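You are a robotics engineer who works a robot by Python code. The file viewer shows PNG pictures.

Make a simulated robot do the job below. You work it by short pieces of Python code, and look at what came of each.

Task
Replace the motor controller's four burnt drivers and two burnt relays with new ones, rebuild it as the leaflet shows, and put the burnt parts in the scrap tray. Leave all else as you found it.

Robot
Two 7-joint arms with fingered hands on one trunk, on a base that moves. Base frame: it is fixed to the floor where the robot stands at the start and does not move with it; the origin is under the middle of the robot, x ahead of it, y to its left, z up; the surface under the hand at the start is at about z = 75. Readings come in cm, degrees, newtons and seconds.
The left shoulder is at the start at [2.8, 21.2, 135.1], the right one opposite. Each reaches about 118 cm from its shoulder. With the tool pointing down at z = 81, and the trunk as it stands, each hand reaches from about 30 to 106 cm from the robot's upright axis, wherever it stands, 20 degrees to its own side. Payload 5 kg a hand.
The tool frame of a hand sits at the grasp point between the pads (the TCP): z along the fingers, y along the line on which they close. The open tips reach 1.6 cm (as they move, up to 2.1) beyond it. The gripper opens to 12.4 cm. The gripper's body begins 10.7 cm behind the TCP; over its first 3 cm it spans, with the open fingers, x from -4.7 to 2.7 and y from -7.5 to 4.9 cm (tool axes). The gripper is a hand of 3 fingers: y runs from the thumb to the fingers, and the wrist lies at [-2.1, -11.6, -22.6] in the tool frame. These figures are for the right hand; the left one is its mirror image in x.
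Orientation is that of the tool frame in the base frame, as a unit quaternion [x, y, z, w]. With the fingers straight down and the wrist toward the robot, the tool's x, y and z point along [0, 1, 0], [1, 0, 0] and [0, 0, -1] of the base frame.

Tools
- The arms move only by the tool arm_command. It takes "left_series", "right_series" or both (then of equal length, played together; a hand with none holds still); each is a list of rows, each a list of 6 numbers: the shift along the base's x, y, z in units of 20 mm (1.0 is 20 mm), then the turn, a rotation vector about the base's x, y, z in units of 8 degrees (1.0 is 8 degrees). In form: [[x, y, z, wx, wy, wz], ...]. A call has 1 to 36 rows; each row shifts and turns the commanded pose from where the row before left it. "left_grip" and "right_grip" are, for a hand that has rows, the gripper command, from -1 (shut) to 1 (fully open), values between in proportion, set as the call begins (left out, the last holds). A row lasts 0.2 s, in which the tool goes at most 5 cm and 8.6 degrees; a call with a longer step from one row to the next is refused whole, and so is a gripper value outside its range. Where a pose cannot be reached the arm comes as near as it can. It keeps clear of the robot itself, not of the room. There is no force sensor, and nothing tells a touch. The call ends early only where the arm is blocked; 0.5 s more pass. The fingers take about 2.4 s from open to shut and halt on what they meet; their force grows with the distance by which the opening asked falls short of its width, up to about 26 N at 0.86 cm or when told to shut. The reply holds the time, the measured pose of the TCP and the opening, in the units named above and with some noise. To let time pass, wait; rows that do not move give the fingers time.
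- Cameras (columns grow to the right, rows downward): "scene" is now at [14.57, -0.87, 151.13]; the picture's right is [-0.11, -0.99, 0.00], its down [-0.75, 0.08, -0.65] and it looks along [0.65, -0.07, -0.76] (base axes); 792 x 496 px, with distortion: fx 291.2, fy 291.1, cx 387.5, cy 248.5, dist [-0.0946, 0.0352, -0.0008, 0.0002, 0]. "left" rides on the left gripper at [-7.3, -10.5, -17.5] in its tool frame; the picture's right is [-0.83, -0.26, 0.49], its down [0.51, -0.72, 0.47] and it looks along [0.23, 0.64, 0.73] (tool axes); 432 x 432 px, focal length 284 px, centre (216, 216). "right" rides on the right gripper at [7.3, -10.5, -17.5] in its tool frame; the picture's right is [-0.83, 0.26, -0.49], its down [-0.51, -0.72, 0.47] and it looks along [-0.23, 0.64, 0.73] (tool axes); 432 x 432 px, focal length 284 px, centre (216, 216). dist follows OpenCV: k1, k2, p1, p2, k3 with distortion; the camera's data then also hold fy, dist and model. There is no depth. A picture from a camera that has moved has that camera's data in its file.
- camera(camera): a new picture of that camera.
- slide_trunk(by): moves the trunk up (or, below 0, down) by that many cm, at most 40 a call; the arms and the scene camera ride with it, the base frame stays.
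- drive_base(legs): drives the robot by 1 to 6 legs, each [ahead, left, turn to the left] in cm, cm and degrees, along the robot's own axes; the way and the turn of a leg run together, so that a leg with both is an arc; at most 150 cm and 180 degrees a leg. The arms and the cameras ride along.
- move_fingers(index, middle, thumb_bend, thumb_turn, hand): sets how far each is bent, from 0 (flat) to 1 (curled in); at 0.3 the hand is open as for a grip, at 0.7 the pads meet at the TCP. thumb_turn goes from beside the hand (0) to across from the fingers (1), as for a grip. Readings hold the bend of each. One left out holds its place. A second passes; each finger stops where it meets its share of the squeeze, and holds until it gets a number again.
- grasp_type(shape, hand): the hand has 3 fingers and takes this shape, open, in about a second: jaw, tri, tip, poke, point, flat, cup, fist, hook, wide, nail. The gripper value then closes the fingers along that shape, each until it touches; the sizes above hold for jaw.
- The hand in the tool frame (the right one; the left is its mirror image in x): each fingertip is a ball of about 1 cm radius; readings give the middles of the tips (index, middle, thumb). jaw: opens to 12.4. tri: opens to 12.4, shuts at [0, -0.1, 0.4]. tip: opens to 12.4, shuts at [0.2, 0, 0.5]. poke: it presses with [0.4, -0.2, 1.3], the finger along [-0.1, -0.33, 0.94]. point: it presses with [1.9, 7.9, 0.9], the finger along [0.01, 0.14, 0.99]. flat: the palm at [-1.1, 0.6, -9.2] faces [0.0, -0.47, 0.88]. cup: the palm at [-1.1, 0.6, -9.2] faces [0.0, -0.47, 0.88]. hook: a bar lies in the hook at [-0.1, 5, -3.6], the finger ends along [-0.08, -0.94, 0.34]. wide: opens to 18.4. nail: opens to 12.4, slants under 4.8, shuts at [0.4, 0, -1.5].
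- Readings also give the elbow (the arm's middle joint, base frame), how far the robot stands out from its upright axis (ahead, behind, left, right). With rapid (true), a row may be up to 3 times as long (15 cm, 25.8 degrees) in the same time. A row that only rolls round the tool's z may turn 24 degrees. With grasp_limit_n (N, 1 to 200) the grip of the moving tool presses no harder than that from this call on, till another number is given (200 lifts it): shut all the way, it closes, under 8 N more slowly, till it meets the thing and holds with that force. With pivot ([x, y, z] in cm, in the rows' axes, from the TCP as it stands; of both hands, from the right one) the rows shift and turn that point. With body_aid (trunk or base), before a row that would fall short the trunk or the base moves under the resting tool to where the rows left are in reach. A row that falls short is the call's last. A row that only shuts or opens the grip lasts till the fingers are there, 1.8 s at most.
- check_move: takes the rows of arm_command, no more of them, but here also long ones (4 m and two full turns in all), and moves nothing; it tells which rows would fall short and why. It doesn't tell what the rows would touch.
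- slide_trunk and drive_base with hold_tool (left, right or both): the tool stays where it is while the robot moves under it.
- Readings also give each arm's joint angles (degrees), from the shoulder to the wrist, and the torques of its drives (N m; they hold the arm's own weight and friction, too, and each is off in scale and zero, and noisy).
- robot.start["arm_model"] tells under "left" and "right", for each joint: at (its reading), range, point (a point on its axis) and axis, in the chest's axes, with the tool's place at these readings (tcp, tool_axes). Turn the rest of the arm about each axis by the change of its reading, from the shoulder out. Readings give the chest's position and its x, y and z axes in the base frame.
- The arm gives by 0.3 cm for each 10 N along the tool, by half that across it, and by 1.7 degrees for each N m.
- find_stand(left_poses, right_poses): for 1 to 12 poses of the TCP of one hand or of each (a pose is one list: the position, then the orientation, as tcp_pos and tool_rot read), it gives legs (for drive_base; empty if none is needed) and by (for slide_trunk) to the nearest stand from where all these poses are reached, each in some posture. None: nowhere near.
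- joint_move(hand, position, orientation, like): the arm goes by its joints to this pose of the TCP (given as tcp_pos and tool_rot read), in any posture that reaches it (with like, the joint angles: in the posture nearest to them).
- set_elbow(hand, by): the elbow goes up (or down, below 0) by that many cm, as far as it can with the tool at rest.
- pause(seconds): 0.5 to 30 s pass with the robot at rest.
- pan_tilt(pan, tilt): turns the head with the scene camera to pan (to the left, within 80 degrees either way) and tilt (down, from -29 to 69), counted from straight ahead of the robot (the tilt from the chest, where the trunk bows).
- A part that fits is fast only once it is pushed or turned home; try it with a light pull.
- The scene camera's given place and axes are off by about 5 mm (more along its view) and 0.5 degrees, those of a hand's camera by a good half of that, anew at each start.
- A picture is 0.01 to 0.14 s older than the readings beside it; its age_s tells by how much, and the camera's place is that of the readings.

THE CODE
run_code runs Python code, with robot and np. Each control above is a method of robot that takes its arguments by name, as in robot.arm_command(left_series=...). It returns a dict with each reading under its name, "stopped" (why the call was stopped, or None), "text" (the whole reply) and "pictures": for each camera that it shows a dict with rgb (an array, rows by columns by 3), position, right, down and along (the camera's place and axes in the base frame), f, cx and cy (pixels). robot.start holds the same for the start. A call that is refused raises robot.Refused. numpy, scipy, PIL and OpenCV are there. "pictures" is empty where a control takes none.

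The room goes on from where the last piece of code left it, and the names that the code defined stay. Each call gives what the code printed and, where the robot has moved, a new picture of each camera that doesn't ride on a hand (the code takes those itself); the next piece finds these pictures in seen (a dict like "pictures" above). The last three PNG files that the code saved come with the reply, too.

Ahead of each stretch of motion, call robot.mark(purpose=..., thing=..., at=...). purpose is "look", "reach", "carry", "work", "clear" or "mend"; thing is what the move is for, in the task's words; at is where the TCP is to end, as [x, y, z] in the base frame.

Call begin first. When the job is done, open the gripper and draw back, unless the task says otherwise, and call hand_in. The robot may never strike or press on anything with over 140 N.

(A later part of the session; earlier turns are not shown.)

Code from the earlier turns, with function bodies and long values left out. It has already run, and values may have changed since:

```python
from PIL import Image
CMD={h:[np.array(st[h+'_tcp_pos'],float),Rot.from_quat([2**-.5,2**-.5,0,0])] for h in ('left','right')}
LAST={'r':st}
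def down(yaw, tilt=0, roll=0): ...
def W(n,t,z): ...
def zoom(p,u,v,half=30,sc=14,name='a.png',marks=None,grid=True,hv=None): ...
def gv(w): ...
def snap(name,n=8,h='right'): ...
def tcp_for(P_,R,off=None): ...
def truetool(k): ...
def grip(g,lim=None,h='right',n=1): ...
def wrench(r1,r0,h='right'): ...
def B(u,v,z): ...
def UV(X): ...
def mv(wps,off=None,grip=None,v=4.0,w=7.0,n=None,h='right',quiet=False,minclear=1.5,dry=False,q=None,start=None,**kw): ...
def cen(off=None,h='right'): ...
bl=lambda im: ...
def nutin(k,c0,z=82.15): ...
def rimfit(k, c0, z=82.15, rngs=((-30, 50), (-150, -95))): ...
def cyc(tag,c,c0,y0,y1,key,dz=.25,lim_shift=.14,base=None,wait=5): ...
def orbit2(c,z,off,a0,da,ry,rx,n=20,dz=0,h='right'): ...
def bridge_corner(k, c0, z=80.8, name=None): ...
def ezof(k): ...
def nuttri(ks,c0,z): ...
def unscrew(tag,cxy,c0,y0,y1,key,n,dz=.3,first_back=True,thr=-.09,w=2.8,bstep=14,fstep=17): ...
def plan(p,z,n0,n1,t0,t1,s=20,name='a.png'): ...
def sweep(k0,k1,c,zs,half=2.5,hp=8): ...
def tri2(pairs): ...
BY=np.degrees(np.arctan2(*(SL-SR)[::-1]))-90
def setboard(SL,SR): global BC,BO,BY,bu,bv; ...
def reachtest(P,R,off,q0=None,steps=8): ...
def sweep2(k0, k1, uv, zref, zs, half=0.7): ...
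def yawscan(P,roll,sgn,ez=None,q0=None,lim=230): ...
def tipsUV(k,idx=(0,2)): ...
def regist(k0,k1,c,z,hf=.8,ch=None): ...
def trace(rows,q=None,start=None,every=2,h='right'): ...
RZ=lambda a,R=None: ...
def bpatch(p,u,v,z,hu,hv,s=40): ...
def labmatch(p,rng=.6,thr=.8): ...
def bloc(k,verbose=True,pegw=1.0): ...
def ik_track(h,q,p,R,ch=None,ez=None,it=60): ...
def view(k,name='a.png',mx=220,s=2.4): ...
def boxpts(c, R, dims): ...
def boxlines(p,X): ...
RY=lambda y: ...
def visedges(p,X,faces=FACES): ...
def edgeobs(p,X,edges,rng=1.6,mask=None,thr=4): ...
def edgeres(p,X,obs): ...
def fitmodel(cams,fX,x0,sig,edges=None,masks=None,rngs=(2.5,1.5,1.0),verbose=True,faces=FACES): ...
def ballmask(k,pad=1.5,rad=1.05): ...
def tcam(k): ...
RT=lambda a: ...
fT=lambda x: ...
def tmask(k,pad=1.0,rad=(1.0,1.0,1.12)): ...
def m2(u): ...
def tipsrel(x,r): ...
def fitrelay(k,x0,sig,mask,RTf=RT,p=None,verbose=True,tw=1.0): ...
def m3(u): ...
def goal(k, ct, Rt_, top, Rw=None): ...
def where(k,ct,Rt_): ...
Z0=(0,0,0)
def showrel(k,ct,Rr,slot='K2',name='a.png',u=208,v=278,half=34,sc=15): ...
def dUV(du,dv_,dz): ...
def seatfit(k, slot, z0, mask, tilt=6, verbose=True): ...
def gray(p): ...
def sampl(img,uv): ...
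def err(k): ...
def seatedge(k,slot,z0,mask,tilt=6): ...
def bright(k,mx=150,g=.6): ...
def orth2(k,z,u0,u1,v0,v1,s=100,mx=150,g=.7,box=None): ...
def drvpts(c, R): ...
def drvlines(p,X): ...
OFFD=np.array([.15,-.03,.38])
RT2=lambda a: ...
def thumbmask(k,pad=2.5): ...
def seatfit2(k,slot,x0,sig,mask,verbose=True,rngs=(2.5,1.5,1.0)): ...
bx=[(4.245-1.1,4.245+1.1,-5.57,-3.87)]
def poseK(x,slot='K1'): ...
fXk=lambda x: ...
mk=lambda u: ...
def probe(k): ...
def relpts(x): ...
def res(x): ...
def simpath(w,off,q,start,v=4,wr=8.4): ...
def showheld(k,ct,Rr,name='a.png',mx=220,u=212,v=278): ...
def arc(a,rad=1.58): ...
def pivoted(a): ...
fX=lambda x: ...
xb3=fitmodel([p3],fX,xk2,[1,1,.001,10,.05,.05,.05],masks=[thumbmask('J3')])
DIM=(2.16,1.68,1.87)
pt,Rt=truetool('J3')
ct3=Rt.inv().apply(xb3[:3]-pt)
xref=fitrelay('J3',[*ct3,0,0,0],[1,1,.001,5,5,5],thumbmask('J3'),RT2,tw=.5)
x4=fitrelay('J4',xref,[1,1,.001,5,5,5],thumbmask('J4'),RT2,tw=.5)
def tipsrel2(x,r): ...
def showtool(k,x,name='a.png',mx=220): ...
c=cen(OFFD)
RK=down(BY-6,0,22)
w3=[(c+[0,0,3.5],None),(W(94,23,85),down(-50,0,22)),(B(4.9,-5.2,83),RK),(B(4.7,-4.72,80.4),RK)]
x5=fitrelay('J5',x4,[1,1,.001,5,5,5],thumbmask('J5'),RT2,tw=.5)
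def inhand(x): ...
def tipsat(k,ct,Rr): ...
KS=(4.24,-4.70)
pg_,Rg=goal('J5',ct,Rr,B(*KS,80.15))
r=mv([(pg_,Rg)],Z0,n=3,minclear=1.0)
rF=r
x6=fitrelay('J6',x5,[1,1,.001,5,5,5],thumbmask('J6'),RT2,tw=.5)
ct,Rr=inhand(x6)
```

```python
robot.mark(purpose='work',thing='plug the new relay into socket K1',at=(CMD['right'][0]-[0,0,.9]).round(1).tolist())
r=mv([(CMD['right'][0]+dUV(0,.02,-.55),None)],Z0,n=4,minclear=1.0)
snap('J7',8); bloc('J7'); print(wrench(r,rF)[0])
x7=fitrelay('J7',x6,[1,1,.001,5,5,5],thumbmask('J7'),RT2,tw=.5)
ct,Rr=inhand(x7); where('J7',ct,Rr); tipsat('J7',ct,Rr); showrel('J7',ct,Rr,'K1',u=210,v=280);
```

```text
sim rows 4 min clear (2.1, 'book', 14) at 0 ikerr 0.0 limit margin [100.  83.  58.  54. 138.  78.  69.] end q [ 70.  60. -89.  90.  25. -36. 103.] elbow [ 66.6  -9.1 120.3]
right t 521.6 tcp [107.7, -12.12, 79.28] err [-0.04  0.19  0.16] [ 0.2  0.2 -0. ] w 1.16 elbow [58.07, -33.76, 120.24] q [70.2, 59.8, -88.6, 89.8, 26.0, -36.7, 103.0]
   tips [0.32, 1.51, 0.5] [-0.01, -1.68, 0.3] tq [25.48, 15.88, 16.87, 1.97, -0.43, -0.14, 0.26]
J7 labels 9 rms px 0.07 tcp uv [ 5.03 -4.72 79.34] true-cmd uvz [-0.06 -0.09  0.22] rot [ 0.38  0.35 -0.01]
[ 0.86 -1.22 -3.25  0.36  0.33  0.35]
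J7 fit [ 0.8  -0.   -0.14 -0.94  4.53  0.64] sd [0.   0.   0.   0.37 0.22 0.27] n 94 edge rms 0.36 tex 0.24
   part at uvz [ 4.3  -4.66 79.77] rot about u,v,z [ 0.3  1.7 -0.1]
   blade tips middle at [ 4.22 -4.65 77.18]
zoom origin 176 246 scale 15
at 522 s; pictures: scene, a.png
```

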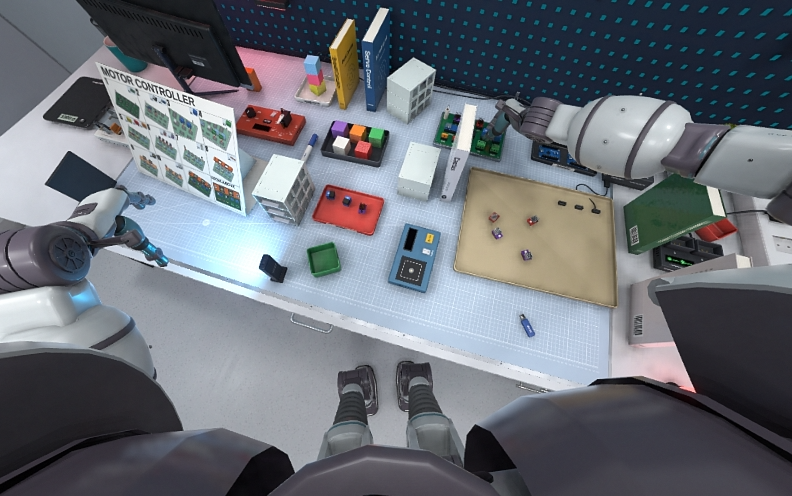

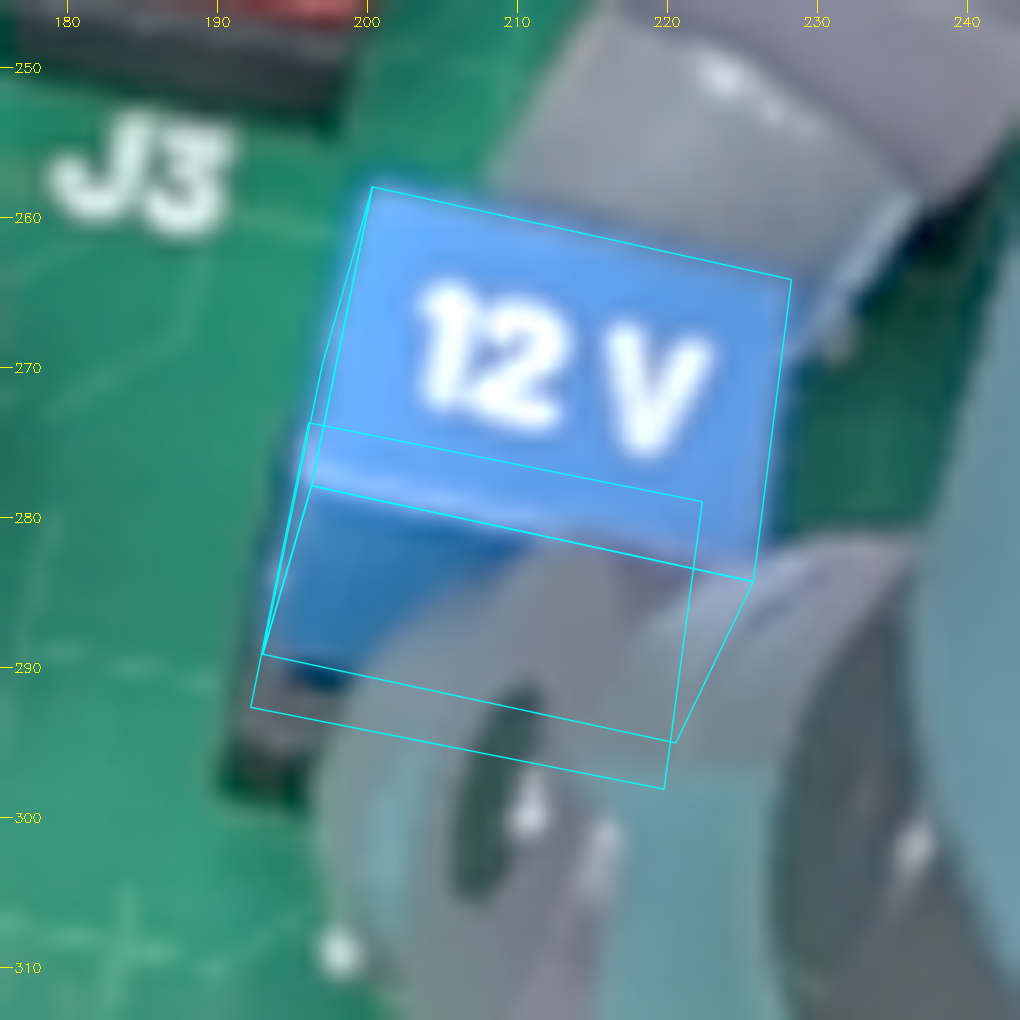

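```python
r=mv([(CMD['right'][0]+dUV(-.03,0,-.35),None)],Z0,n=3,minclear=1.0,grip=-1,grasp_limit_n=12)
snap('J8',8); bloc('J8'); print(wrench(r,rF)[0])
x8=fitrelay('J8',x7,[1,1,.001,5,8,5],thumbmask('J8'),RT2,tw=.5)
ct,Rr=inhand(x8); where('J8',ct,Rr); tipsat('J8',ct,Rr)
Image.fromarray(np.hstack([orth2(k,77.37,2.6,5.9,-6.3,-1.9,110,mx=130,g=.7,box=bx) for k in ['J6','J7','J8']])).save('b.png')
showrel('J8',ct,Rr,'K1',u=210,v=280);
```

```text
sim rows 3 min clear (2.1, 'book', 14) at 0 ikerr 0.0 limit margin [100.  83.  58.  55. 139.  79.  69.] end q [ 70.  60. -89.  89.  25. -36. 103.] elbow [ 66.6  -9.  120.1]
right t 522.6 tcp [107.71, -12.24, 79.23] err [-0.04  0.05  0.46] [ 0.2  0.1 -0. ] w 1.06 elbow [58.12, -33.5, 120.25] q [69.9, 59.8, -88.4, 89.5, 25.8, -36.5, 103.1]
   tips [0.25, 1.37, 0.52] [-0.01, -1.68, 0.3] tq [22.2, 14.86, 14.21, 2.64, -0.08, -0.26, 0.11]
J8 labels 9 rms px 0.06 tcp uv [ 5.1  -4.73 79.18] true-cmd uvz [ 0.04 -0.09  0.41] rot [ 0.36  0.22 -0.01]
[-1.25 -0.04 -6.5   0.28  0.19  0.32]
J8 fit [ 0.77  0.07 -0.14 -2.02  6.86  0.63] sd [0.   0.   0.   0.36 0.25 0.27] n 94 edge rms 0.32 tex 0.24
   part at uvz [ 4.4  -4.59 79.61] rot about u,v,z [-0.7  4.1 -0.1]
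   blade tips middle at [ 4.22 -4.62 77.02]
zoom origin 176 246 scale 15
at 523 s; pictures: scene, b.png, a.png
```

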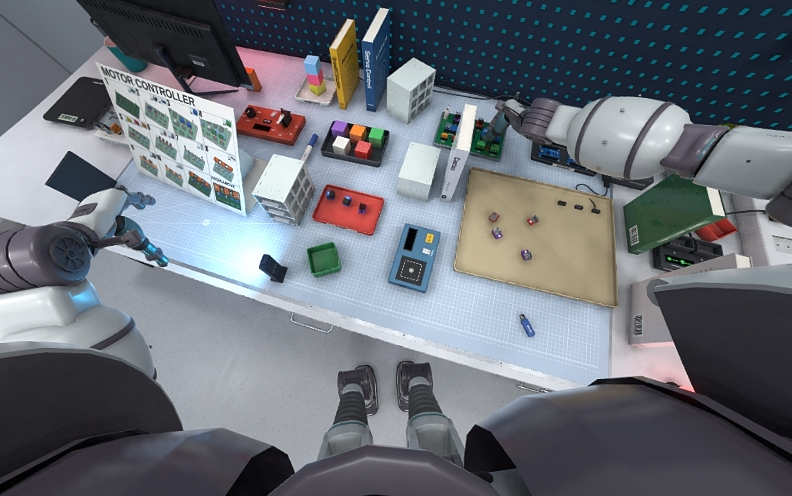

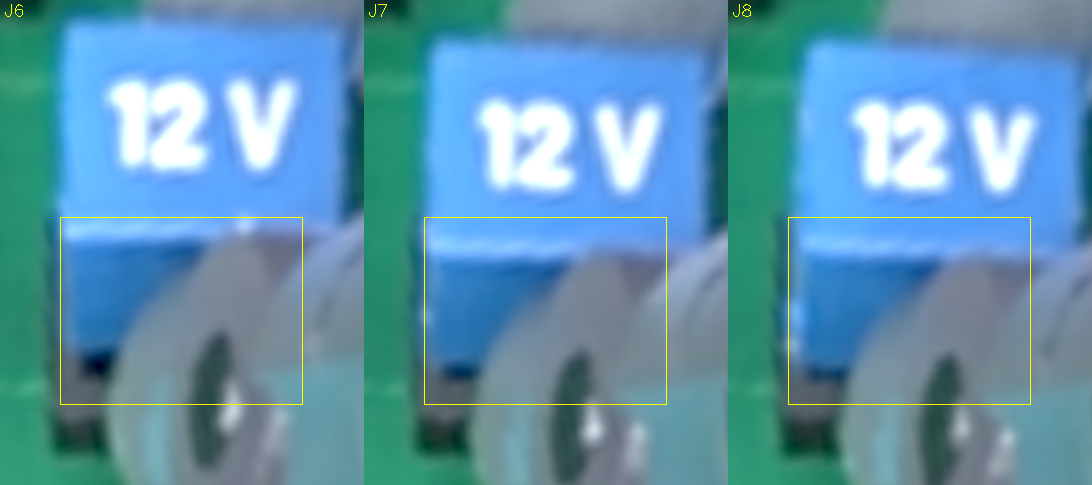

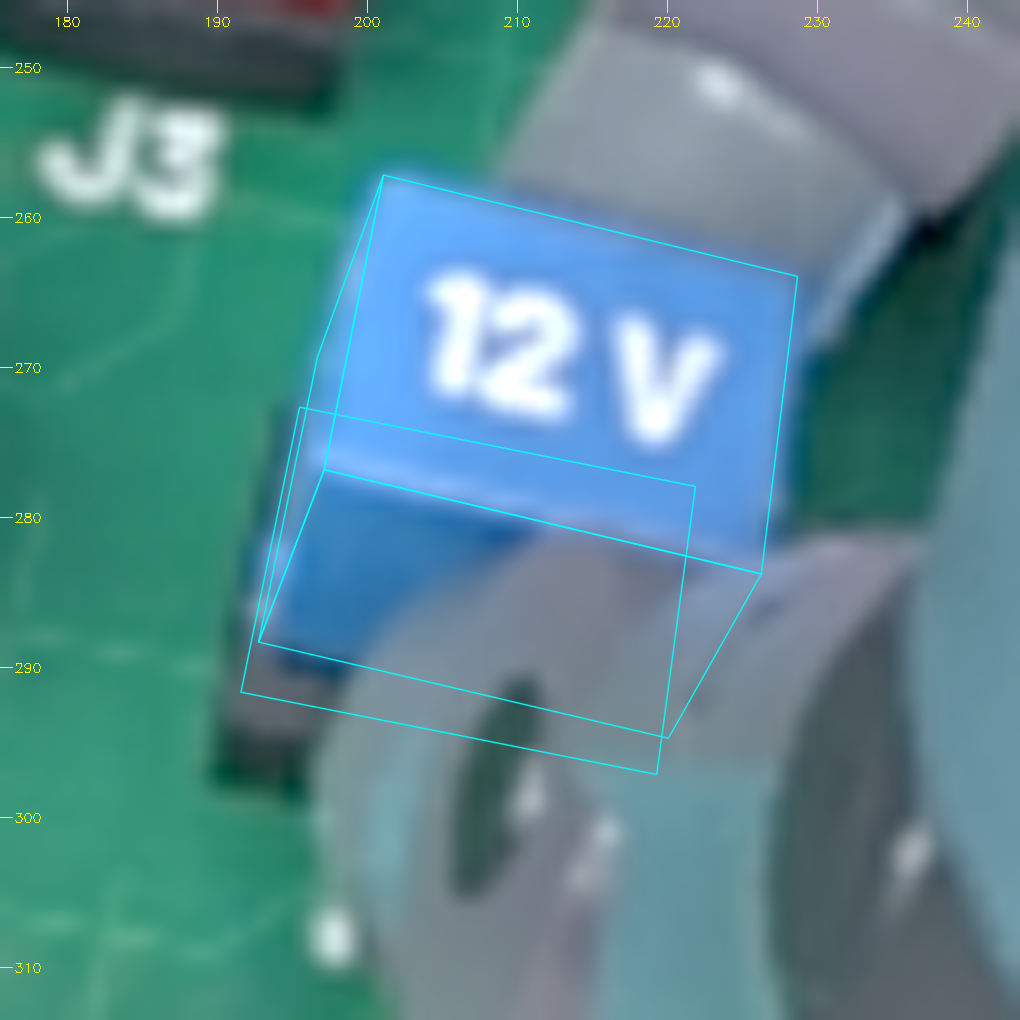

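```python
ims=[zoom(bright(k,mx,.7),u,v,16,22,None) for k,u,v,mx in [('I5',202,274,150),('I7',202,274,160),('I4',189,288,150),('J0',205,278,160)]]
Image.fromarray(np.vstack([np.hstack(ims[:2]),np.hstack(ims[2:])])).save('a.png')
ks=['G3','G4','I3','I4']
Image.fromarray(np.hstack([orth2(k,77.33,2.9,5.6,-5.9,-3.5,135,mx=110,g=.8,box=[(3.54-.1,3.54+.1,-5.22,-4.18),(4.94-.1,4.94+.1,-5.22,-4.18)]) for k in ks])).save('b.png')
```

```text
zoom origin 186 258 scale 22
zoom origin 186 258 scale 22
zoom origin 173 272 scale 22
zoom origin 189 262 scale 22
at 523 s; pictures: a.png, b.png
```

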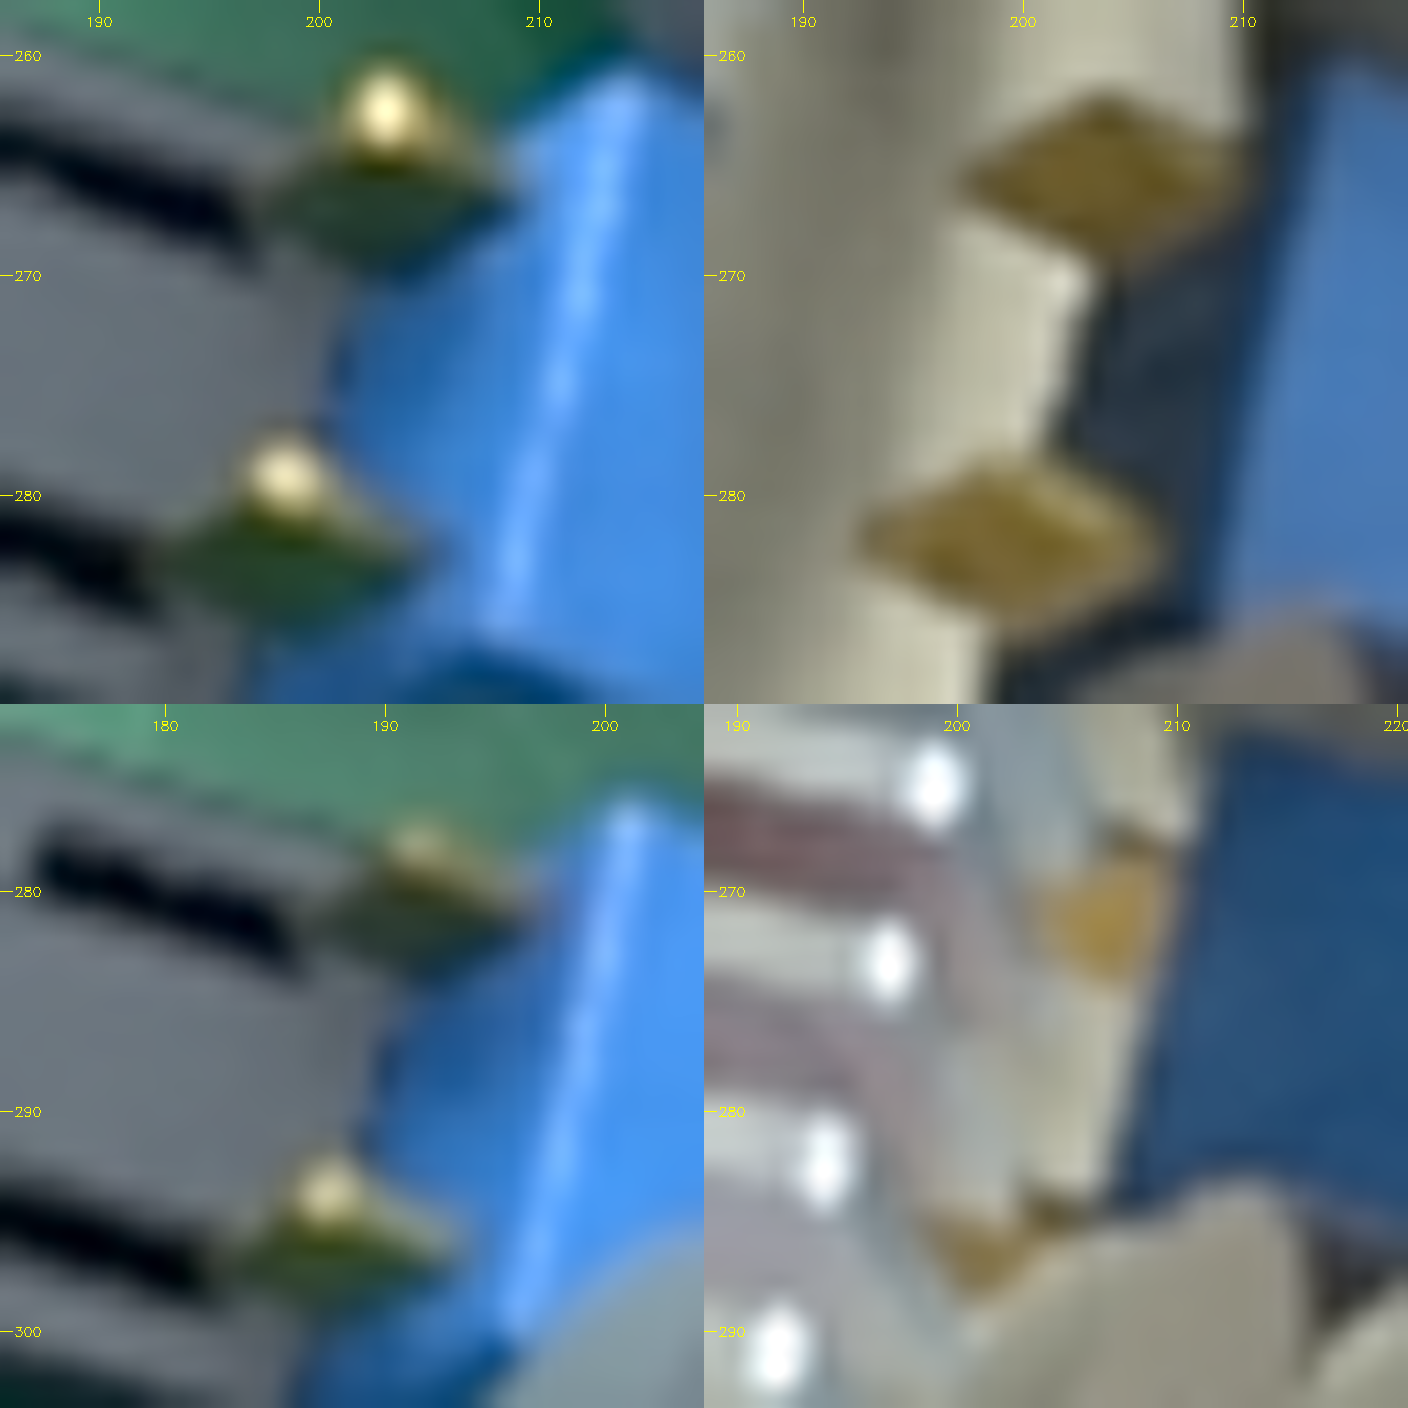

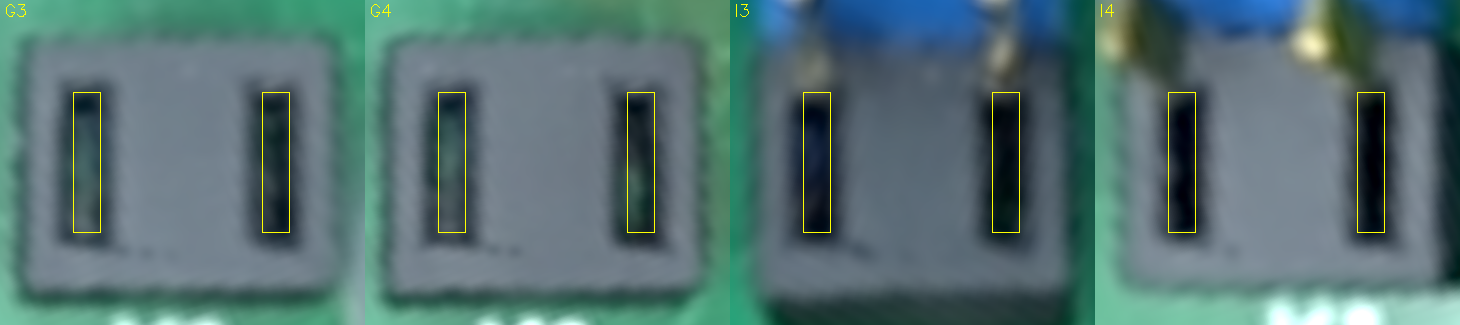

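```python
def chk(k,xp,ks):
    snap(k,8); bloc(k); r=LAST['r']; print(wrench(r,rF)[0])
    x=fitrelay(k,xp,[1,1,.001,5,8,5],thumbmask(k),RT2,tw=.5); ct,Rr=inhand(x); where(k,ct,Rr); tipsat(k,ct,Rr)
    Image.fromarray(np.hstack([orth2(a,77.37,2.6,5.9,-6.3,-1.9,140,mx=130,g=.7,box=bx) for a in ks+[k]])).save('b.png'); return x
r=mv([(CMD['right'][0]+dUV(-.27,0,.08),None)],Z0,n=5,minclear=1.0,quiet=True)
x9=chk('J9',x8,['J7','J8'])
```

```text
J9 labels 9 rms px 0.06 tcp uv [ 4.97 -4.72 79.15] true-cmd uvz [ 0.18 -0.08  0.3 ] rot [ 0.29  0.31 -0.06]
[ 3.62  2.32 -7.43  0.18  0.52  0.26]
J9 fit [ 0.81  0.06 -0.14 -2.42  3.39  0.58] sd [0.   0.   0.   0.42 0.21 0.27] n 105 edge rms 0.37 tex 0.25
   part at uvz [ 4.24 -4.59 79.59] rot about u,v,z [-1.1  0.5 -0.3]
   blade tips middle at [ 4.22 -4.64 76.99]
at 524 s; pictures: scene, b.png
```

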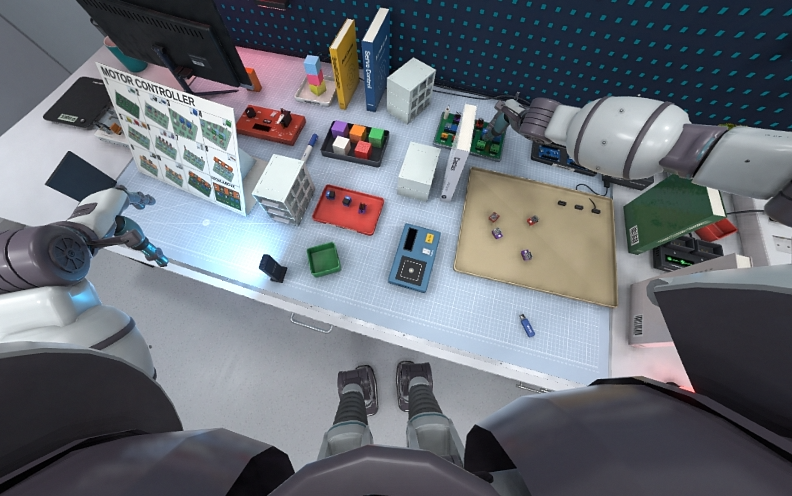

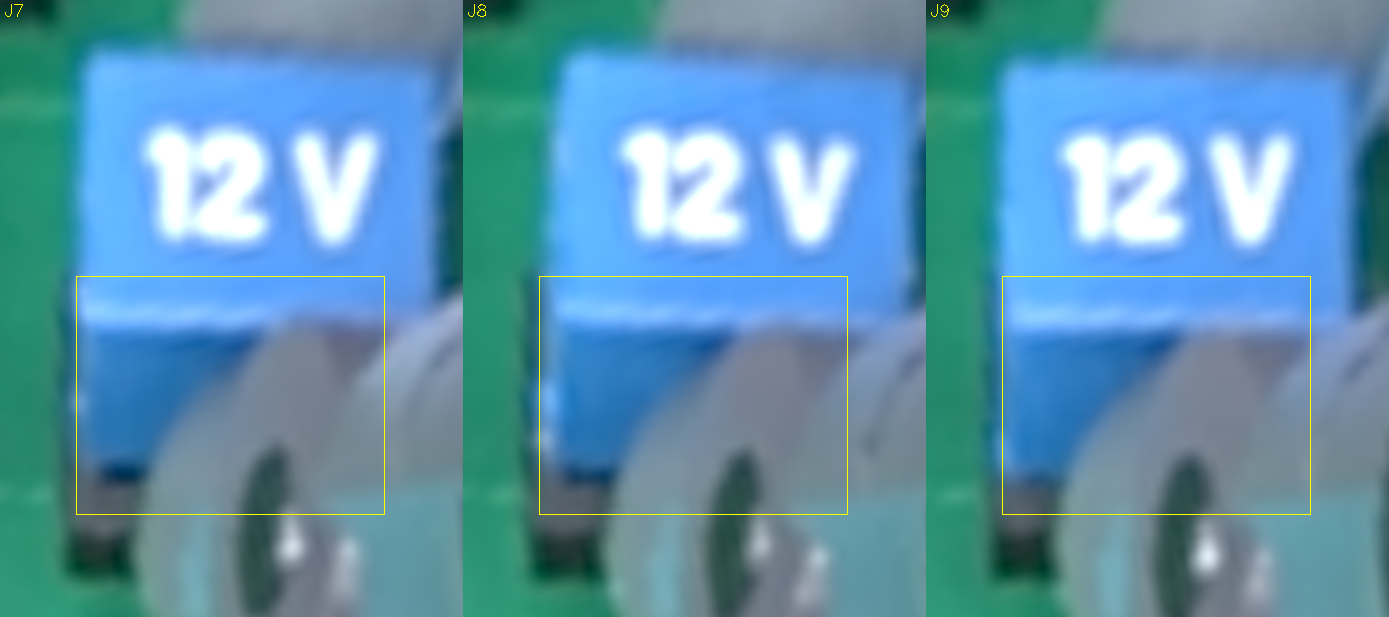

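```python
r=mv([(CMD['right'][0]+dUV(0,-.03,-.4),None)],Z0,n=4,minclear=1.0,quiet=True,grip=-1,grasp_limit_n=16)
x10=chk('K0',x9,['J7','J9'])
```

```text
K0 labels 9 rms px 0.04 tcp uv [ 4.93 -4.73 79.01] true-cmd uvz [ 0.14 -0.06  0.56] rot [ 0.26  0.18 -0.07]
[-1.    2.45 -9.67  0.29  0.04  0.31]
K0 fit [ 0.8   0.08 -0.14 -2.16  2.65  0.99] sd [0.   0.   0.   0.45 0.22 0.26] n 109 edge rms 0.43 tex 0.27
   part at uvz [ 4.21 -4.58 79.45] rot about u,v,z [-0.8 -0.2  0.1]
   blade tips middle at [ 4.22 -4.62 76.85]
at 525 s; pictures: scene, b.png
```

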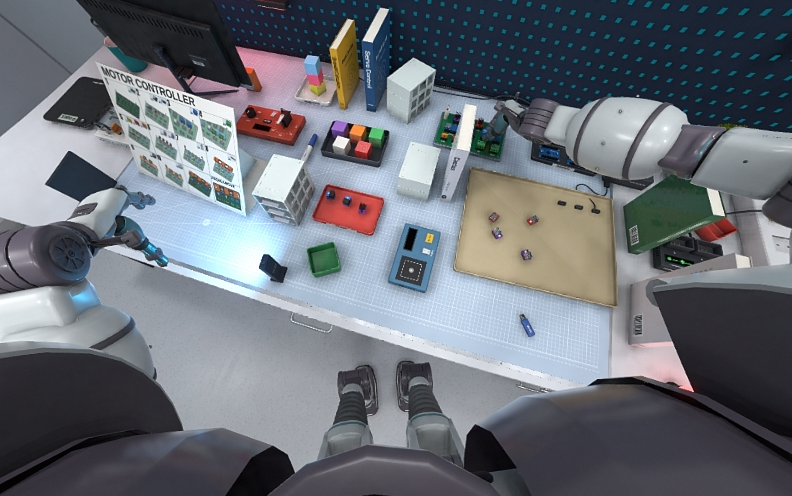

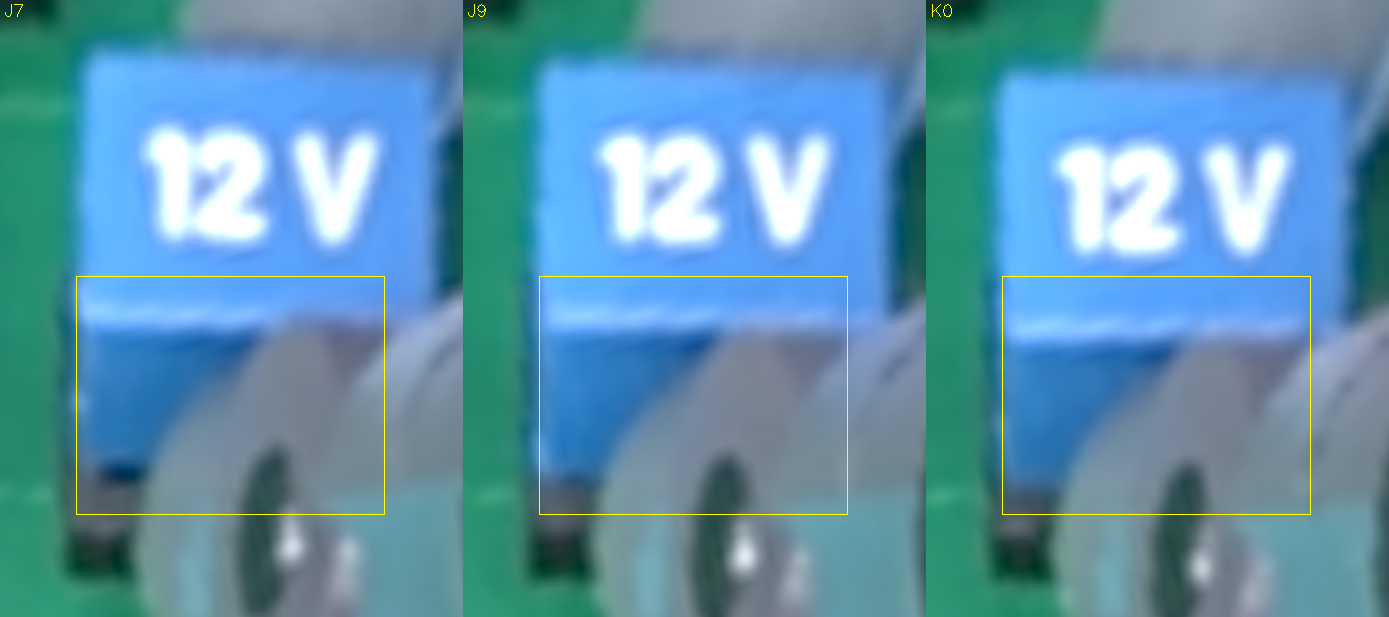

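```python
r=mv([(CMD['right'][0]+dUV(.03,-.02,-.45),None)],Z0,n=4,minclear=1.0,quiet=True,grip=-1,grasp_limit_n=20)
x11=chk('K1',x10,['J9','K0'])
```

```text
K1 labels 9 rms px 0.06 tcp uv [ 4.95 -4.76 78.65] true-cmd uvz [ 0.13 -0.07  0.65] rot [ 0.25  0.21 -0.05]
[  1.92   2.49 -11.96   0.18   0.24   0.23]
K1 fit [ 0.79  0.08 -0.14 -1.94  3.2   0.88] sd [0.   0.   0.   0.5  0.23 0.28] n 104 edge rms 0.45 tex 0.27
   part at uvz [ 4.24 -4.61 79.09] rot about u,v,z [-0.6  0.3  0.1]
   blade tips middle at [ 4.23 -4.64 76.49]
at 526 s; pictures: scene, b.png
```

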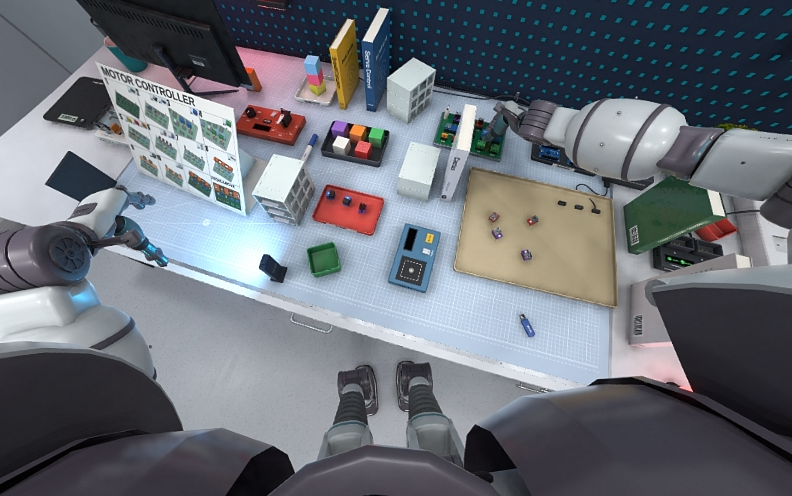

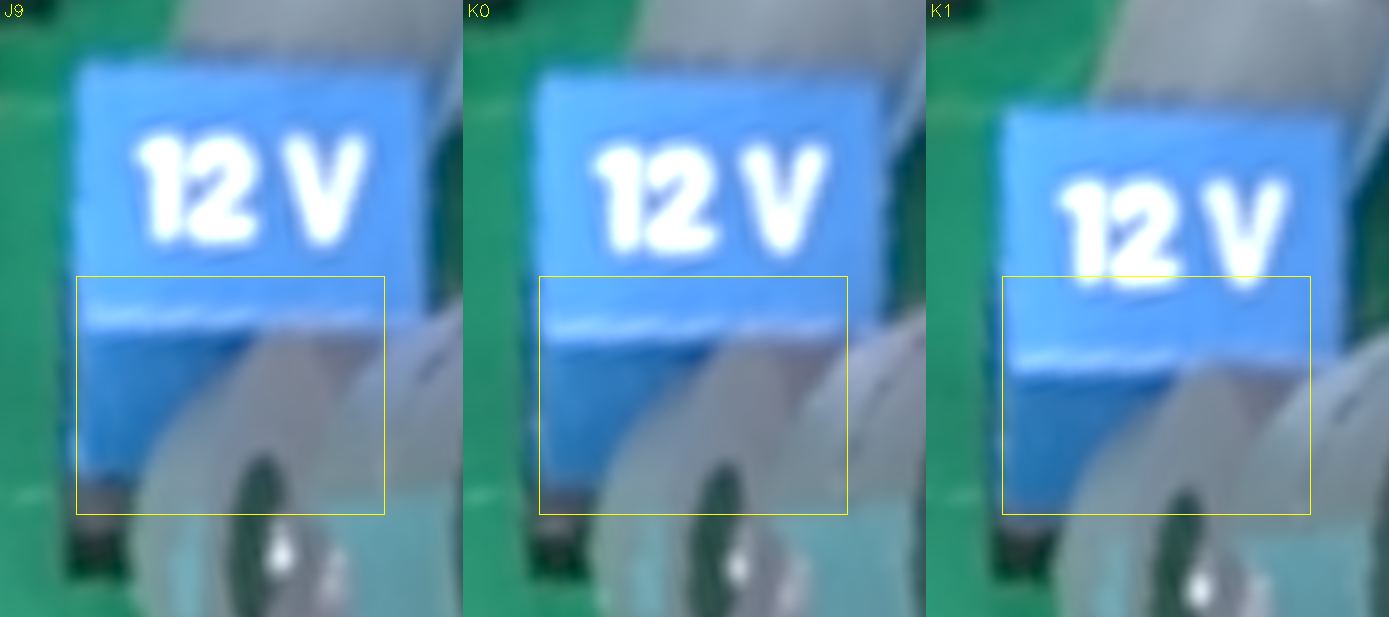

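```python
r=mv([(CMD['right'][0]+dUV(.03,0,-.25),None)],Z0,n=3,minclear=1.0,quiet=True)
x12=chk('K2',x11,['K0','K1'])
bx1=[(4.24-1.08,4.24+1.08,-5.54,-3.86)]
Image.fromarray(np.hstack([orth2(a,79.3,2.6,5.9,-6.6,-3.2,140,mx=150,g=.7,box=bx1) for a in ['D1','D2','K2']])).save('a.png')
```

```text
K2 labels 9 rms px 0.05 tcp uv [ 4.95 -4.76 78.63] true-cmd uvz [ 0.1  -0.07  0.88] rot [ 0.28  0.14 -0.05]
[  0.43   0.02 -13.57   0.33   0.64   0.45]
K2 fit [ 0.78  0.09 -0.14 -2.23  3.52  1.38] sd [0.   0.   0.   0.42 0.24 0.27] n 97 edge rms 0.35 tex 0.25
   part at uvz [ 4.25 -4.6  79.06] rot about u,v,z [-0.8  0.7  0.5]
   blade tips middle at [ 4.22 -4.64 76.46]
at 527 s; pictures: scene, b.png, a.png
```

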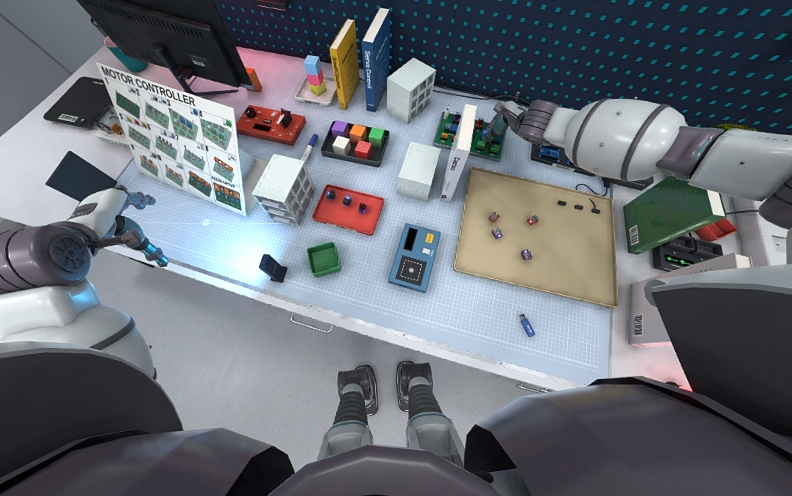

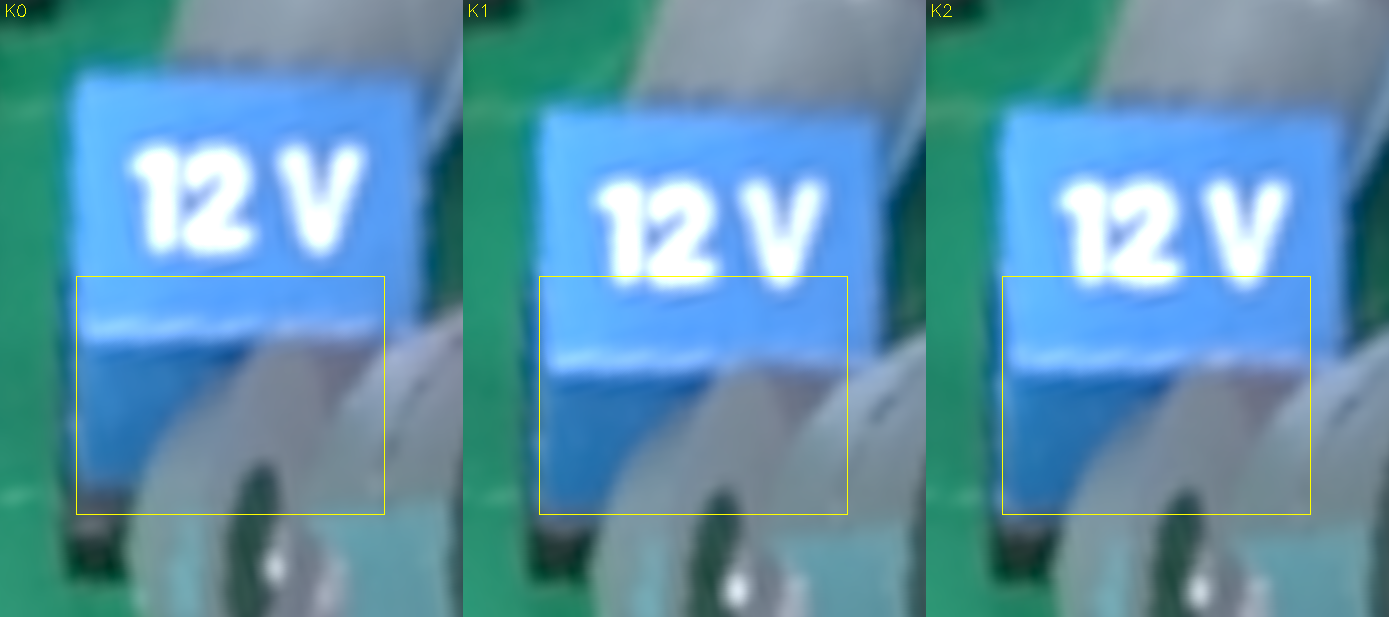

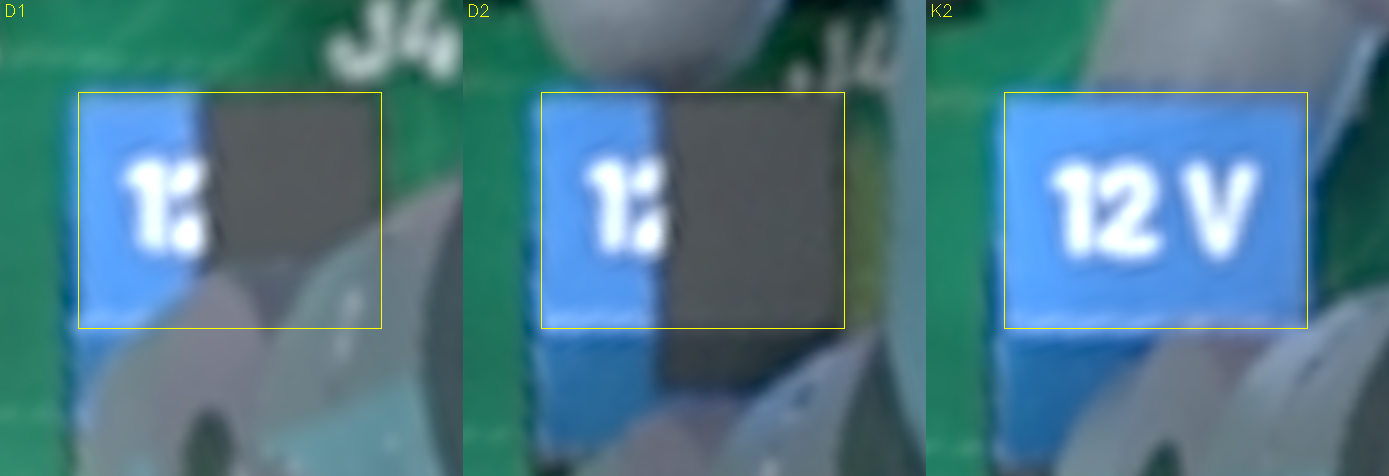

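```python
robot.mark(purpose='clear',thing='new relay K1',at=B(8.6,-5.5,82.5).round(1).tolist())
r=mv([(CMD['right'][0]+dUV(.12,0,.8),None)],Z0,n=3,grip=gv(3.2),grasp_limit_n=26,minclear=1.0,quiet=True)
c=cen(OFFD); Rq=down(BY,0,6)
r=mv([(c+[0,0,2.4],None),(B(9.3,-5.0,82.3),Rq)],OFFD,v=[1.2,2],minclear=1.0)
snap('K3',8); bloc('K3'); view('K3','b.png',200)
bx2=bx1+[(8.22-1.08,8.22+1.08,-5.54,-3.86)]
Image.fromarray(np.vstack([orth2('K3',z,2.6,10,-6.9,-3.2,140,mx=150,g=.7,box=bx2) for z in (79.27,77.36)])).save('a.png')
```

```text
sim rows 6 min clear (2.0, 'book', 14) at 0 ikerr 0.0 limit margin [ 90.  83.  51.  51. 127.  70.  68.] end q [ 80.  62. -96.  93.  37. -45.  83.] elbow [ 67.4 -10.  124.7]
right t 529.3 tcp [105.8, -15.95, 82.68] err [0.07 0.29 0.02] [ 0.1  0.  -0.5] w 3.16 elbow [58.4, -35.16, 124.7] q [79.8, 62.4, -95.2, 92.9, 36.7, -45.7, 83.1]
   tips [0.13, 2.58, 0.5] [0.0, -2.71, 0.43] tq [28.05, 13.04, 18.76, 2.06, -0.59, 0.06, 0.42]
K3 labels 10 rms px 0.05 tcp uv [ 9.37 -5.05 82.8 ] true-cmd uvz [-0.12 -0.08  0.14] rot [ 0.19  0.03 -0.23]
at 529 s; pictures: scene, b.png, a.png
```

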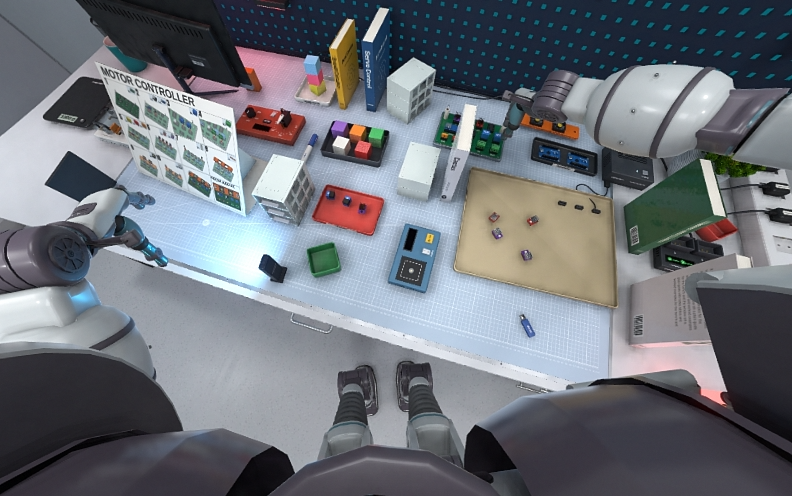

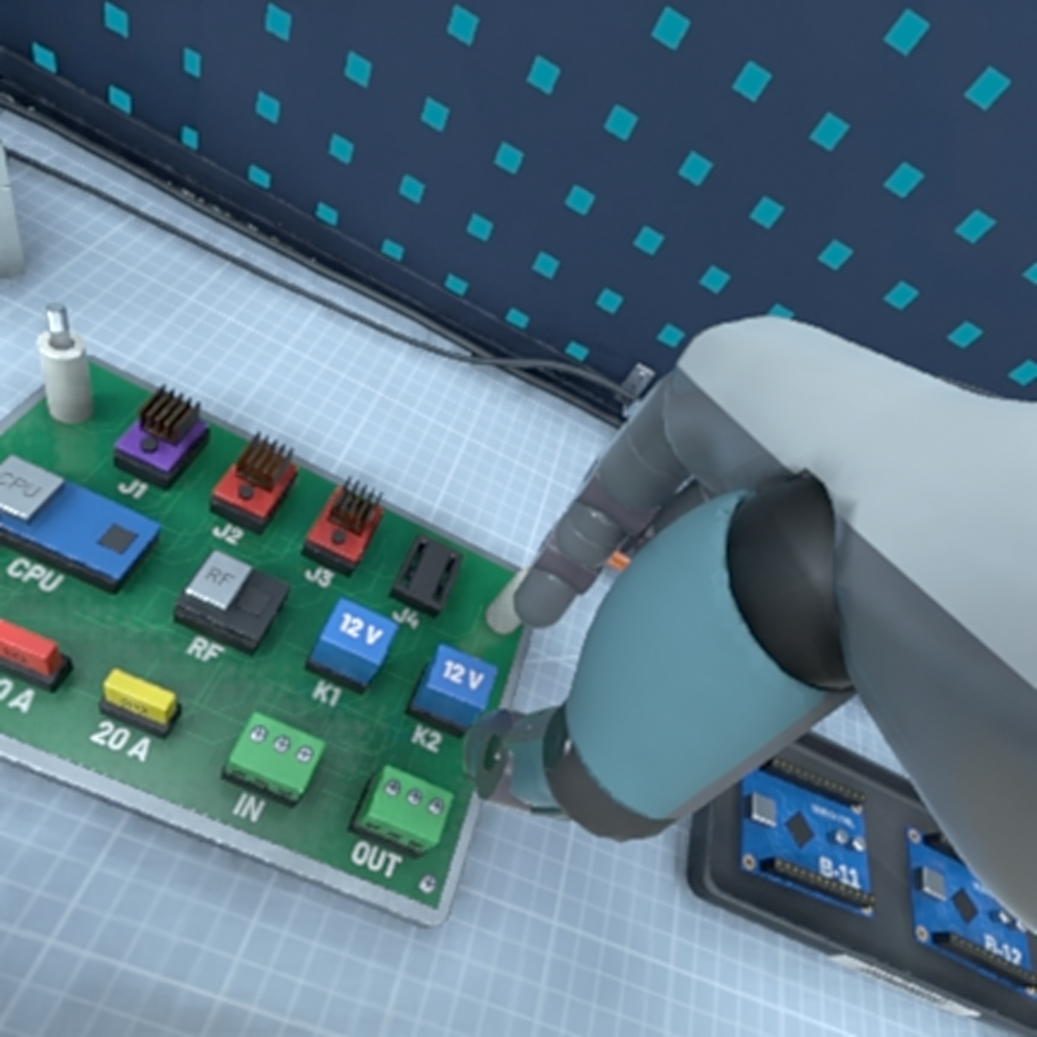

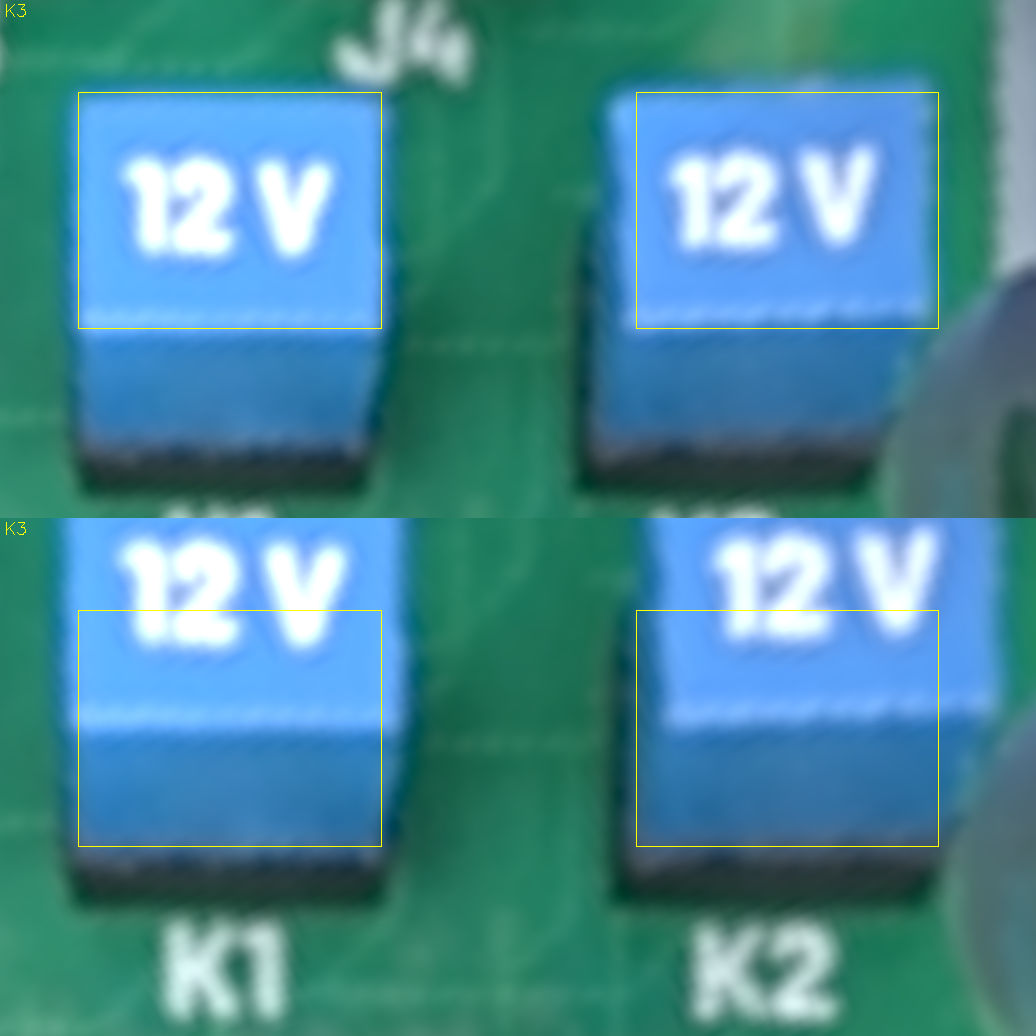

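```python
OFFI=np.array([.14,2.57,.5]); e_=err('K3'); rF=LAST['r']
robot.mark(purpose='work',thing='press the new relay home in K2',at=tcp_for(B(8.7,-4.72,80.3),Rq,OFFI).round(1).tolist())
r=mv([(B(8.62,-4.72,81.3)-e_,None),(B(8.62,-4.72,80.5)-e_,None),(B(8.68,-4.72,79.5)-e_,None)],OFFI,v=[1.5,.5,.25])
snap('K4',8); bloc('K4'); print(tipsUV('K4'),wrench(r,rF)[0])
Image.fromarray(np.vstack([orth2('K4',z,2.6,10,-6.9,-3.2,140,mx=150,g=.7,box=bx2) for z in (79.27,77.36)])).save('a.png')
```

```text
sim rows 9 min clear (2.4, 'book', 14) at 4 ikerr 0.0 limit margin [ 91.  84.  51.  49. 128.  69.  85.] end q [ 77.  62. -96.  94.  32. -45.  87.] elbow [ 67.  -10.  123.4]
right t 531.5 tcp [104.03, -14.88, 80.79] err [0.17 0.03 0.95] [-0.2 -1.  -0.5] w 3.09 elbow [57.92, -34.92, 123.63] q [76.4, 62.3, -94.2, 94.7, 31.0, -46.1, 88.0]
   tips [0.13, 2.35, 0.44] [0.0, -2.71, 0.43] tq [14.43, 9.61, 8.46, 2.41, 1.22, -0.26, 0.14]
K4 labels 11 rms px 0.09 tcp uv [ 8.95 -7.12 80.87] true-cmd uvz [-0.04  0.09  1.03] rot [-0.03 -1.01 -0.46]
[array([ 8.79, -4.76, 80.49]), array([ 8.88, -9.82, 80.4 ])] [ -2.14   2.19 -18.49   0.19  -0.17   0.12]
at 531 s; pictures: scene, a.png
```

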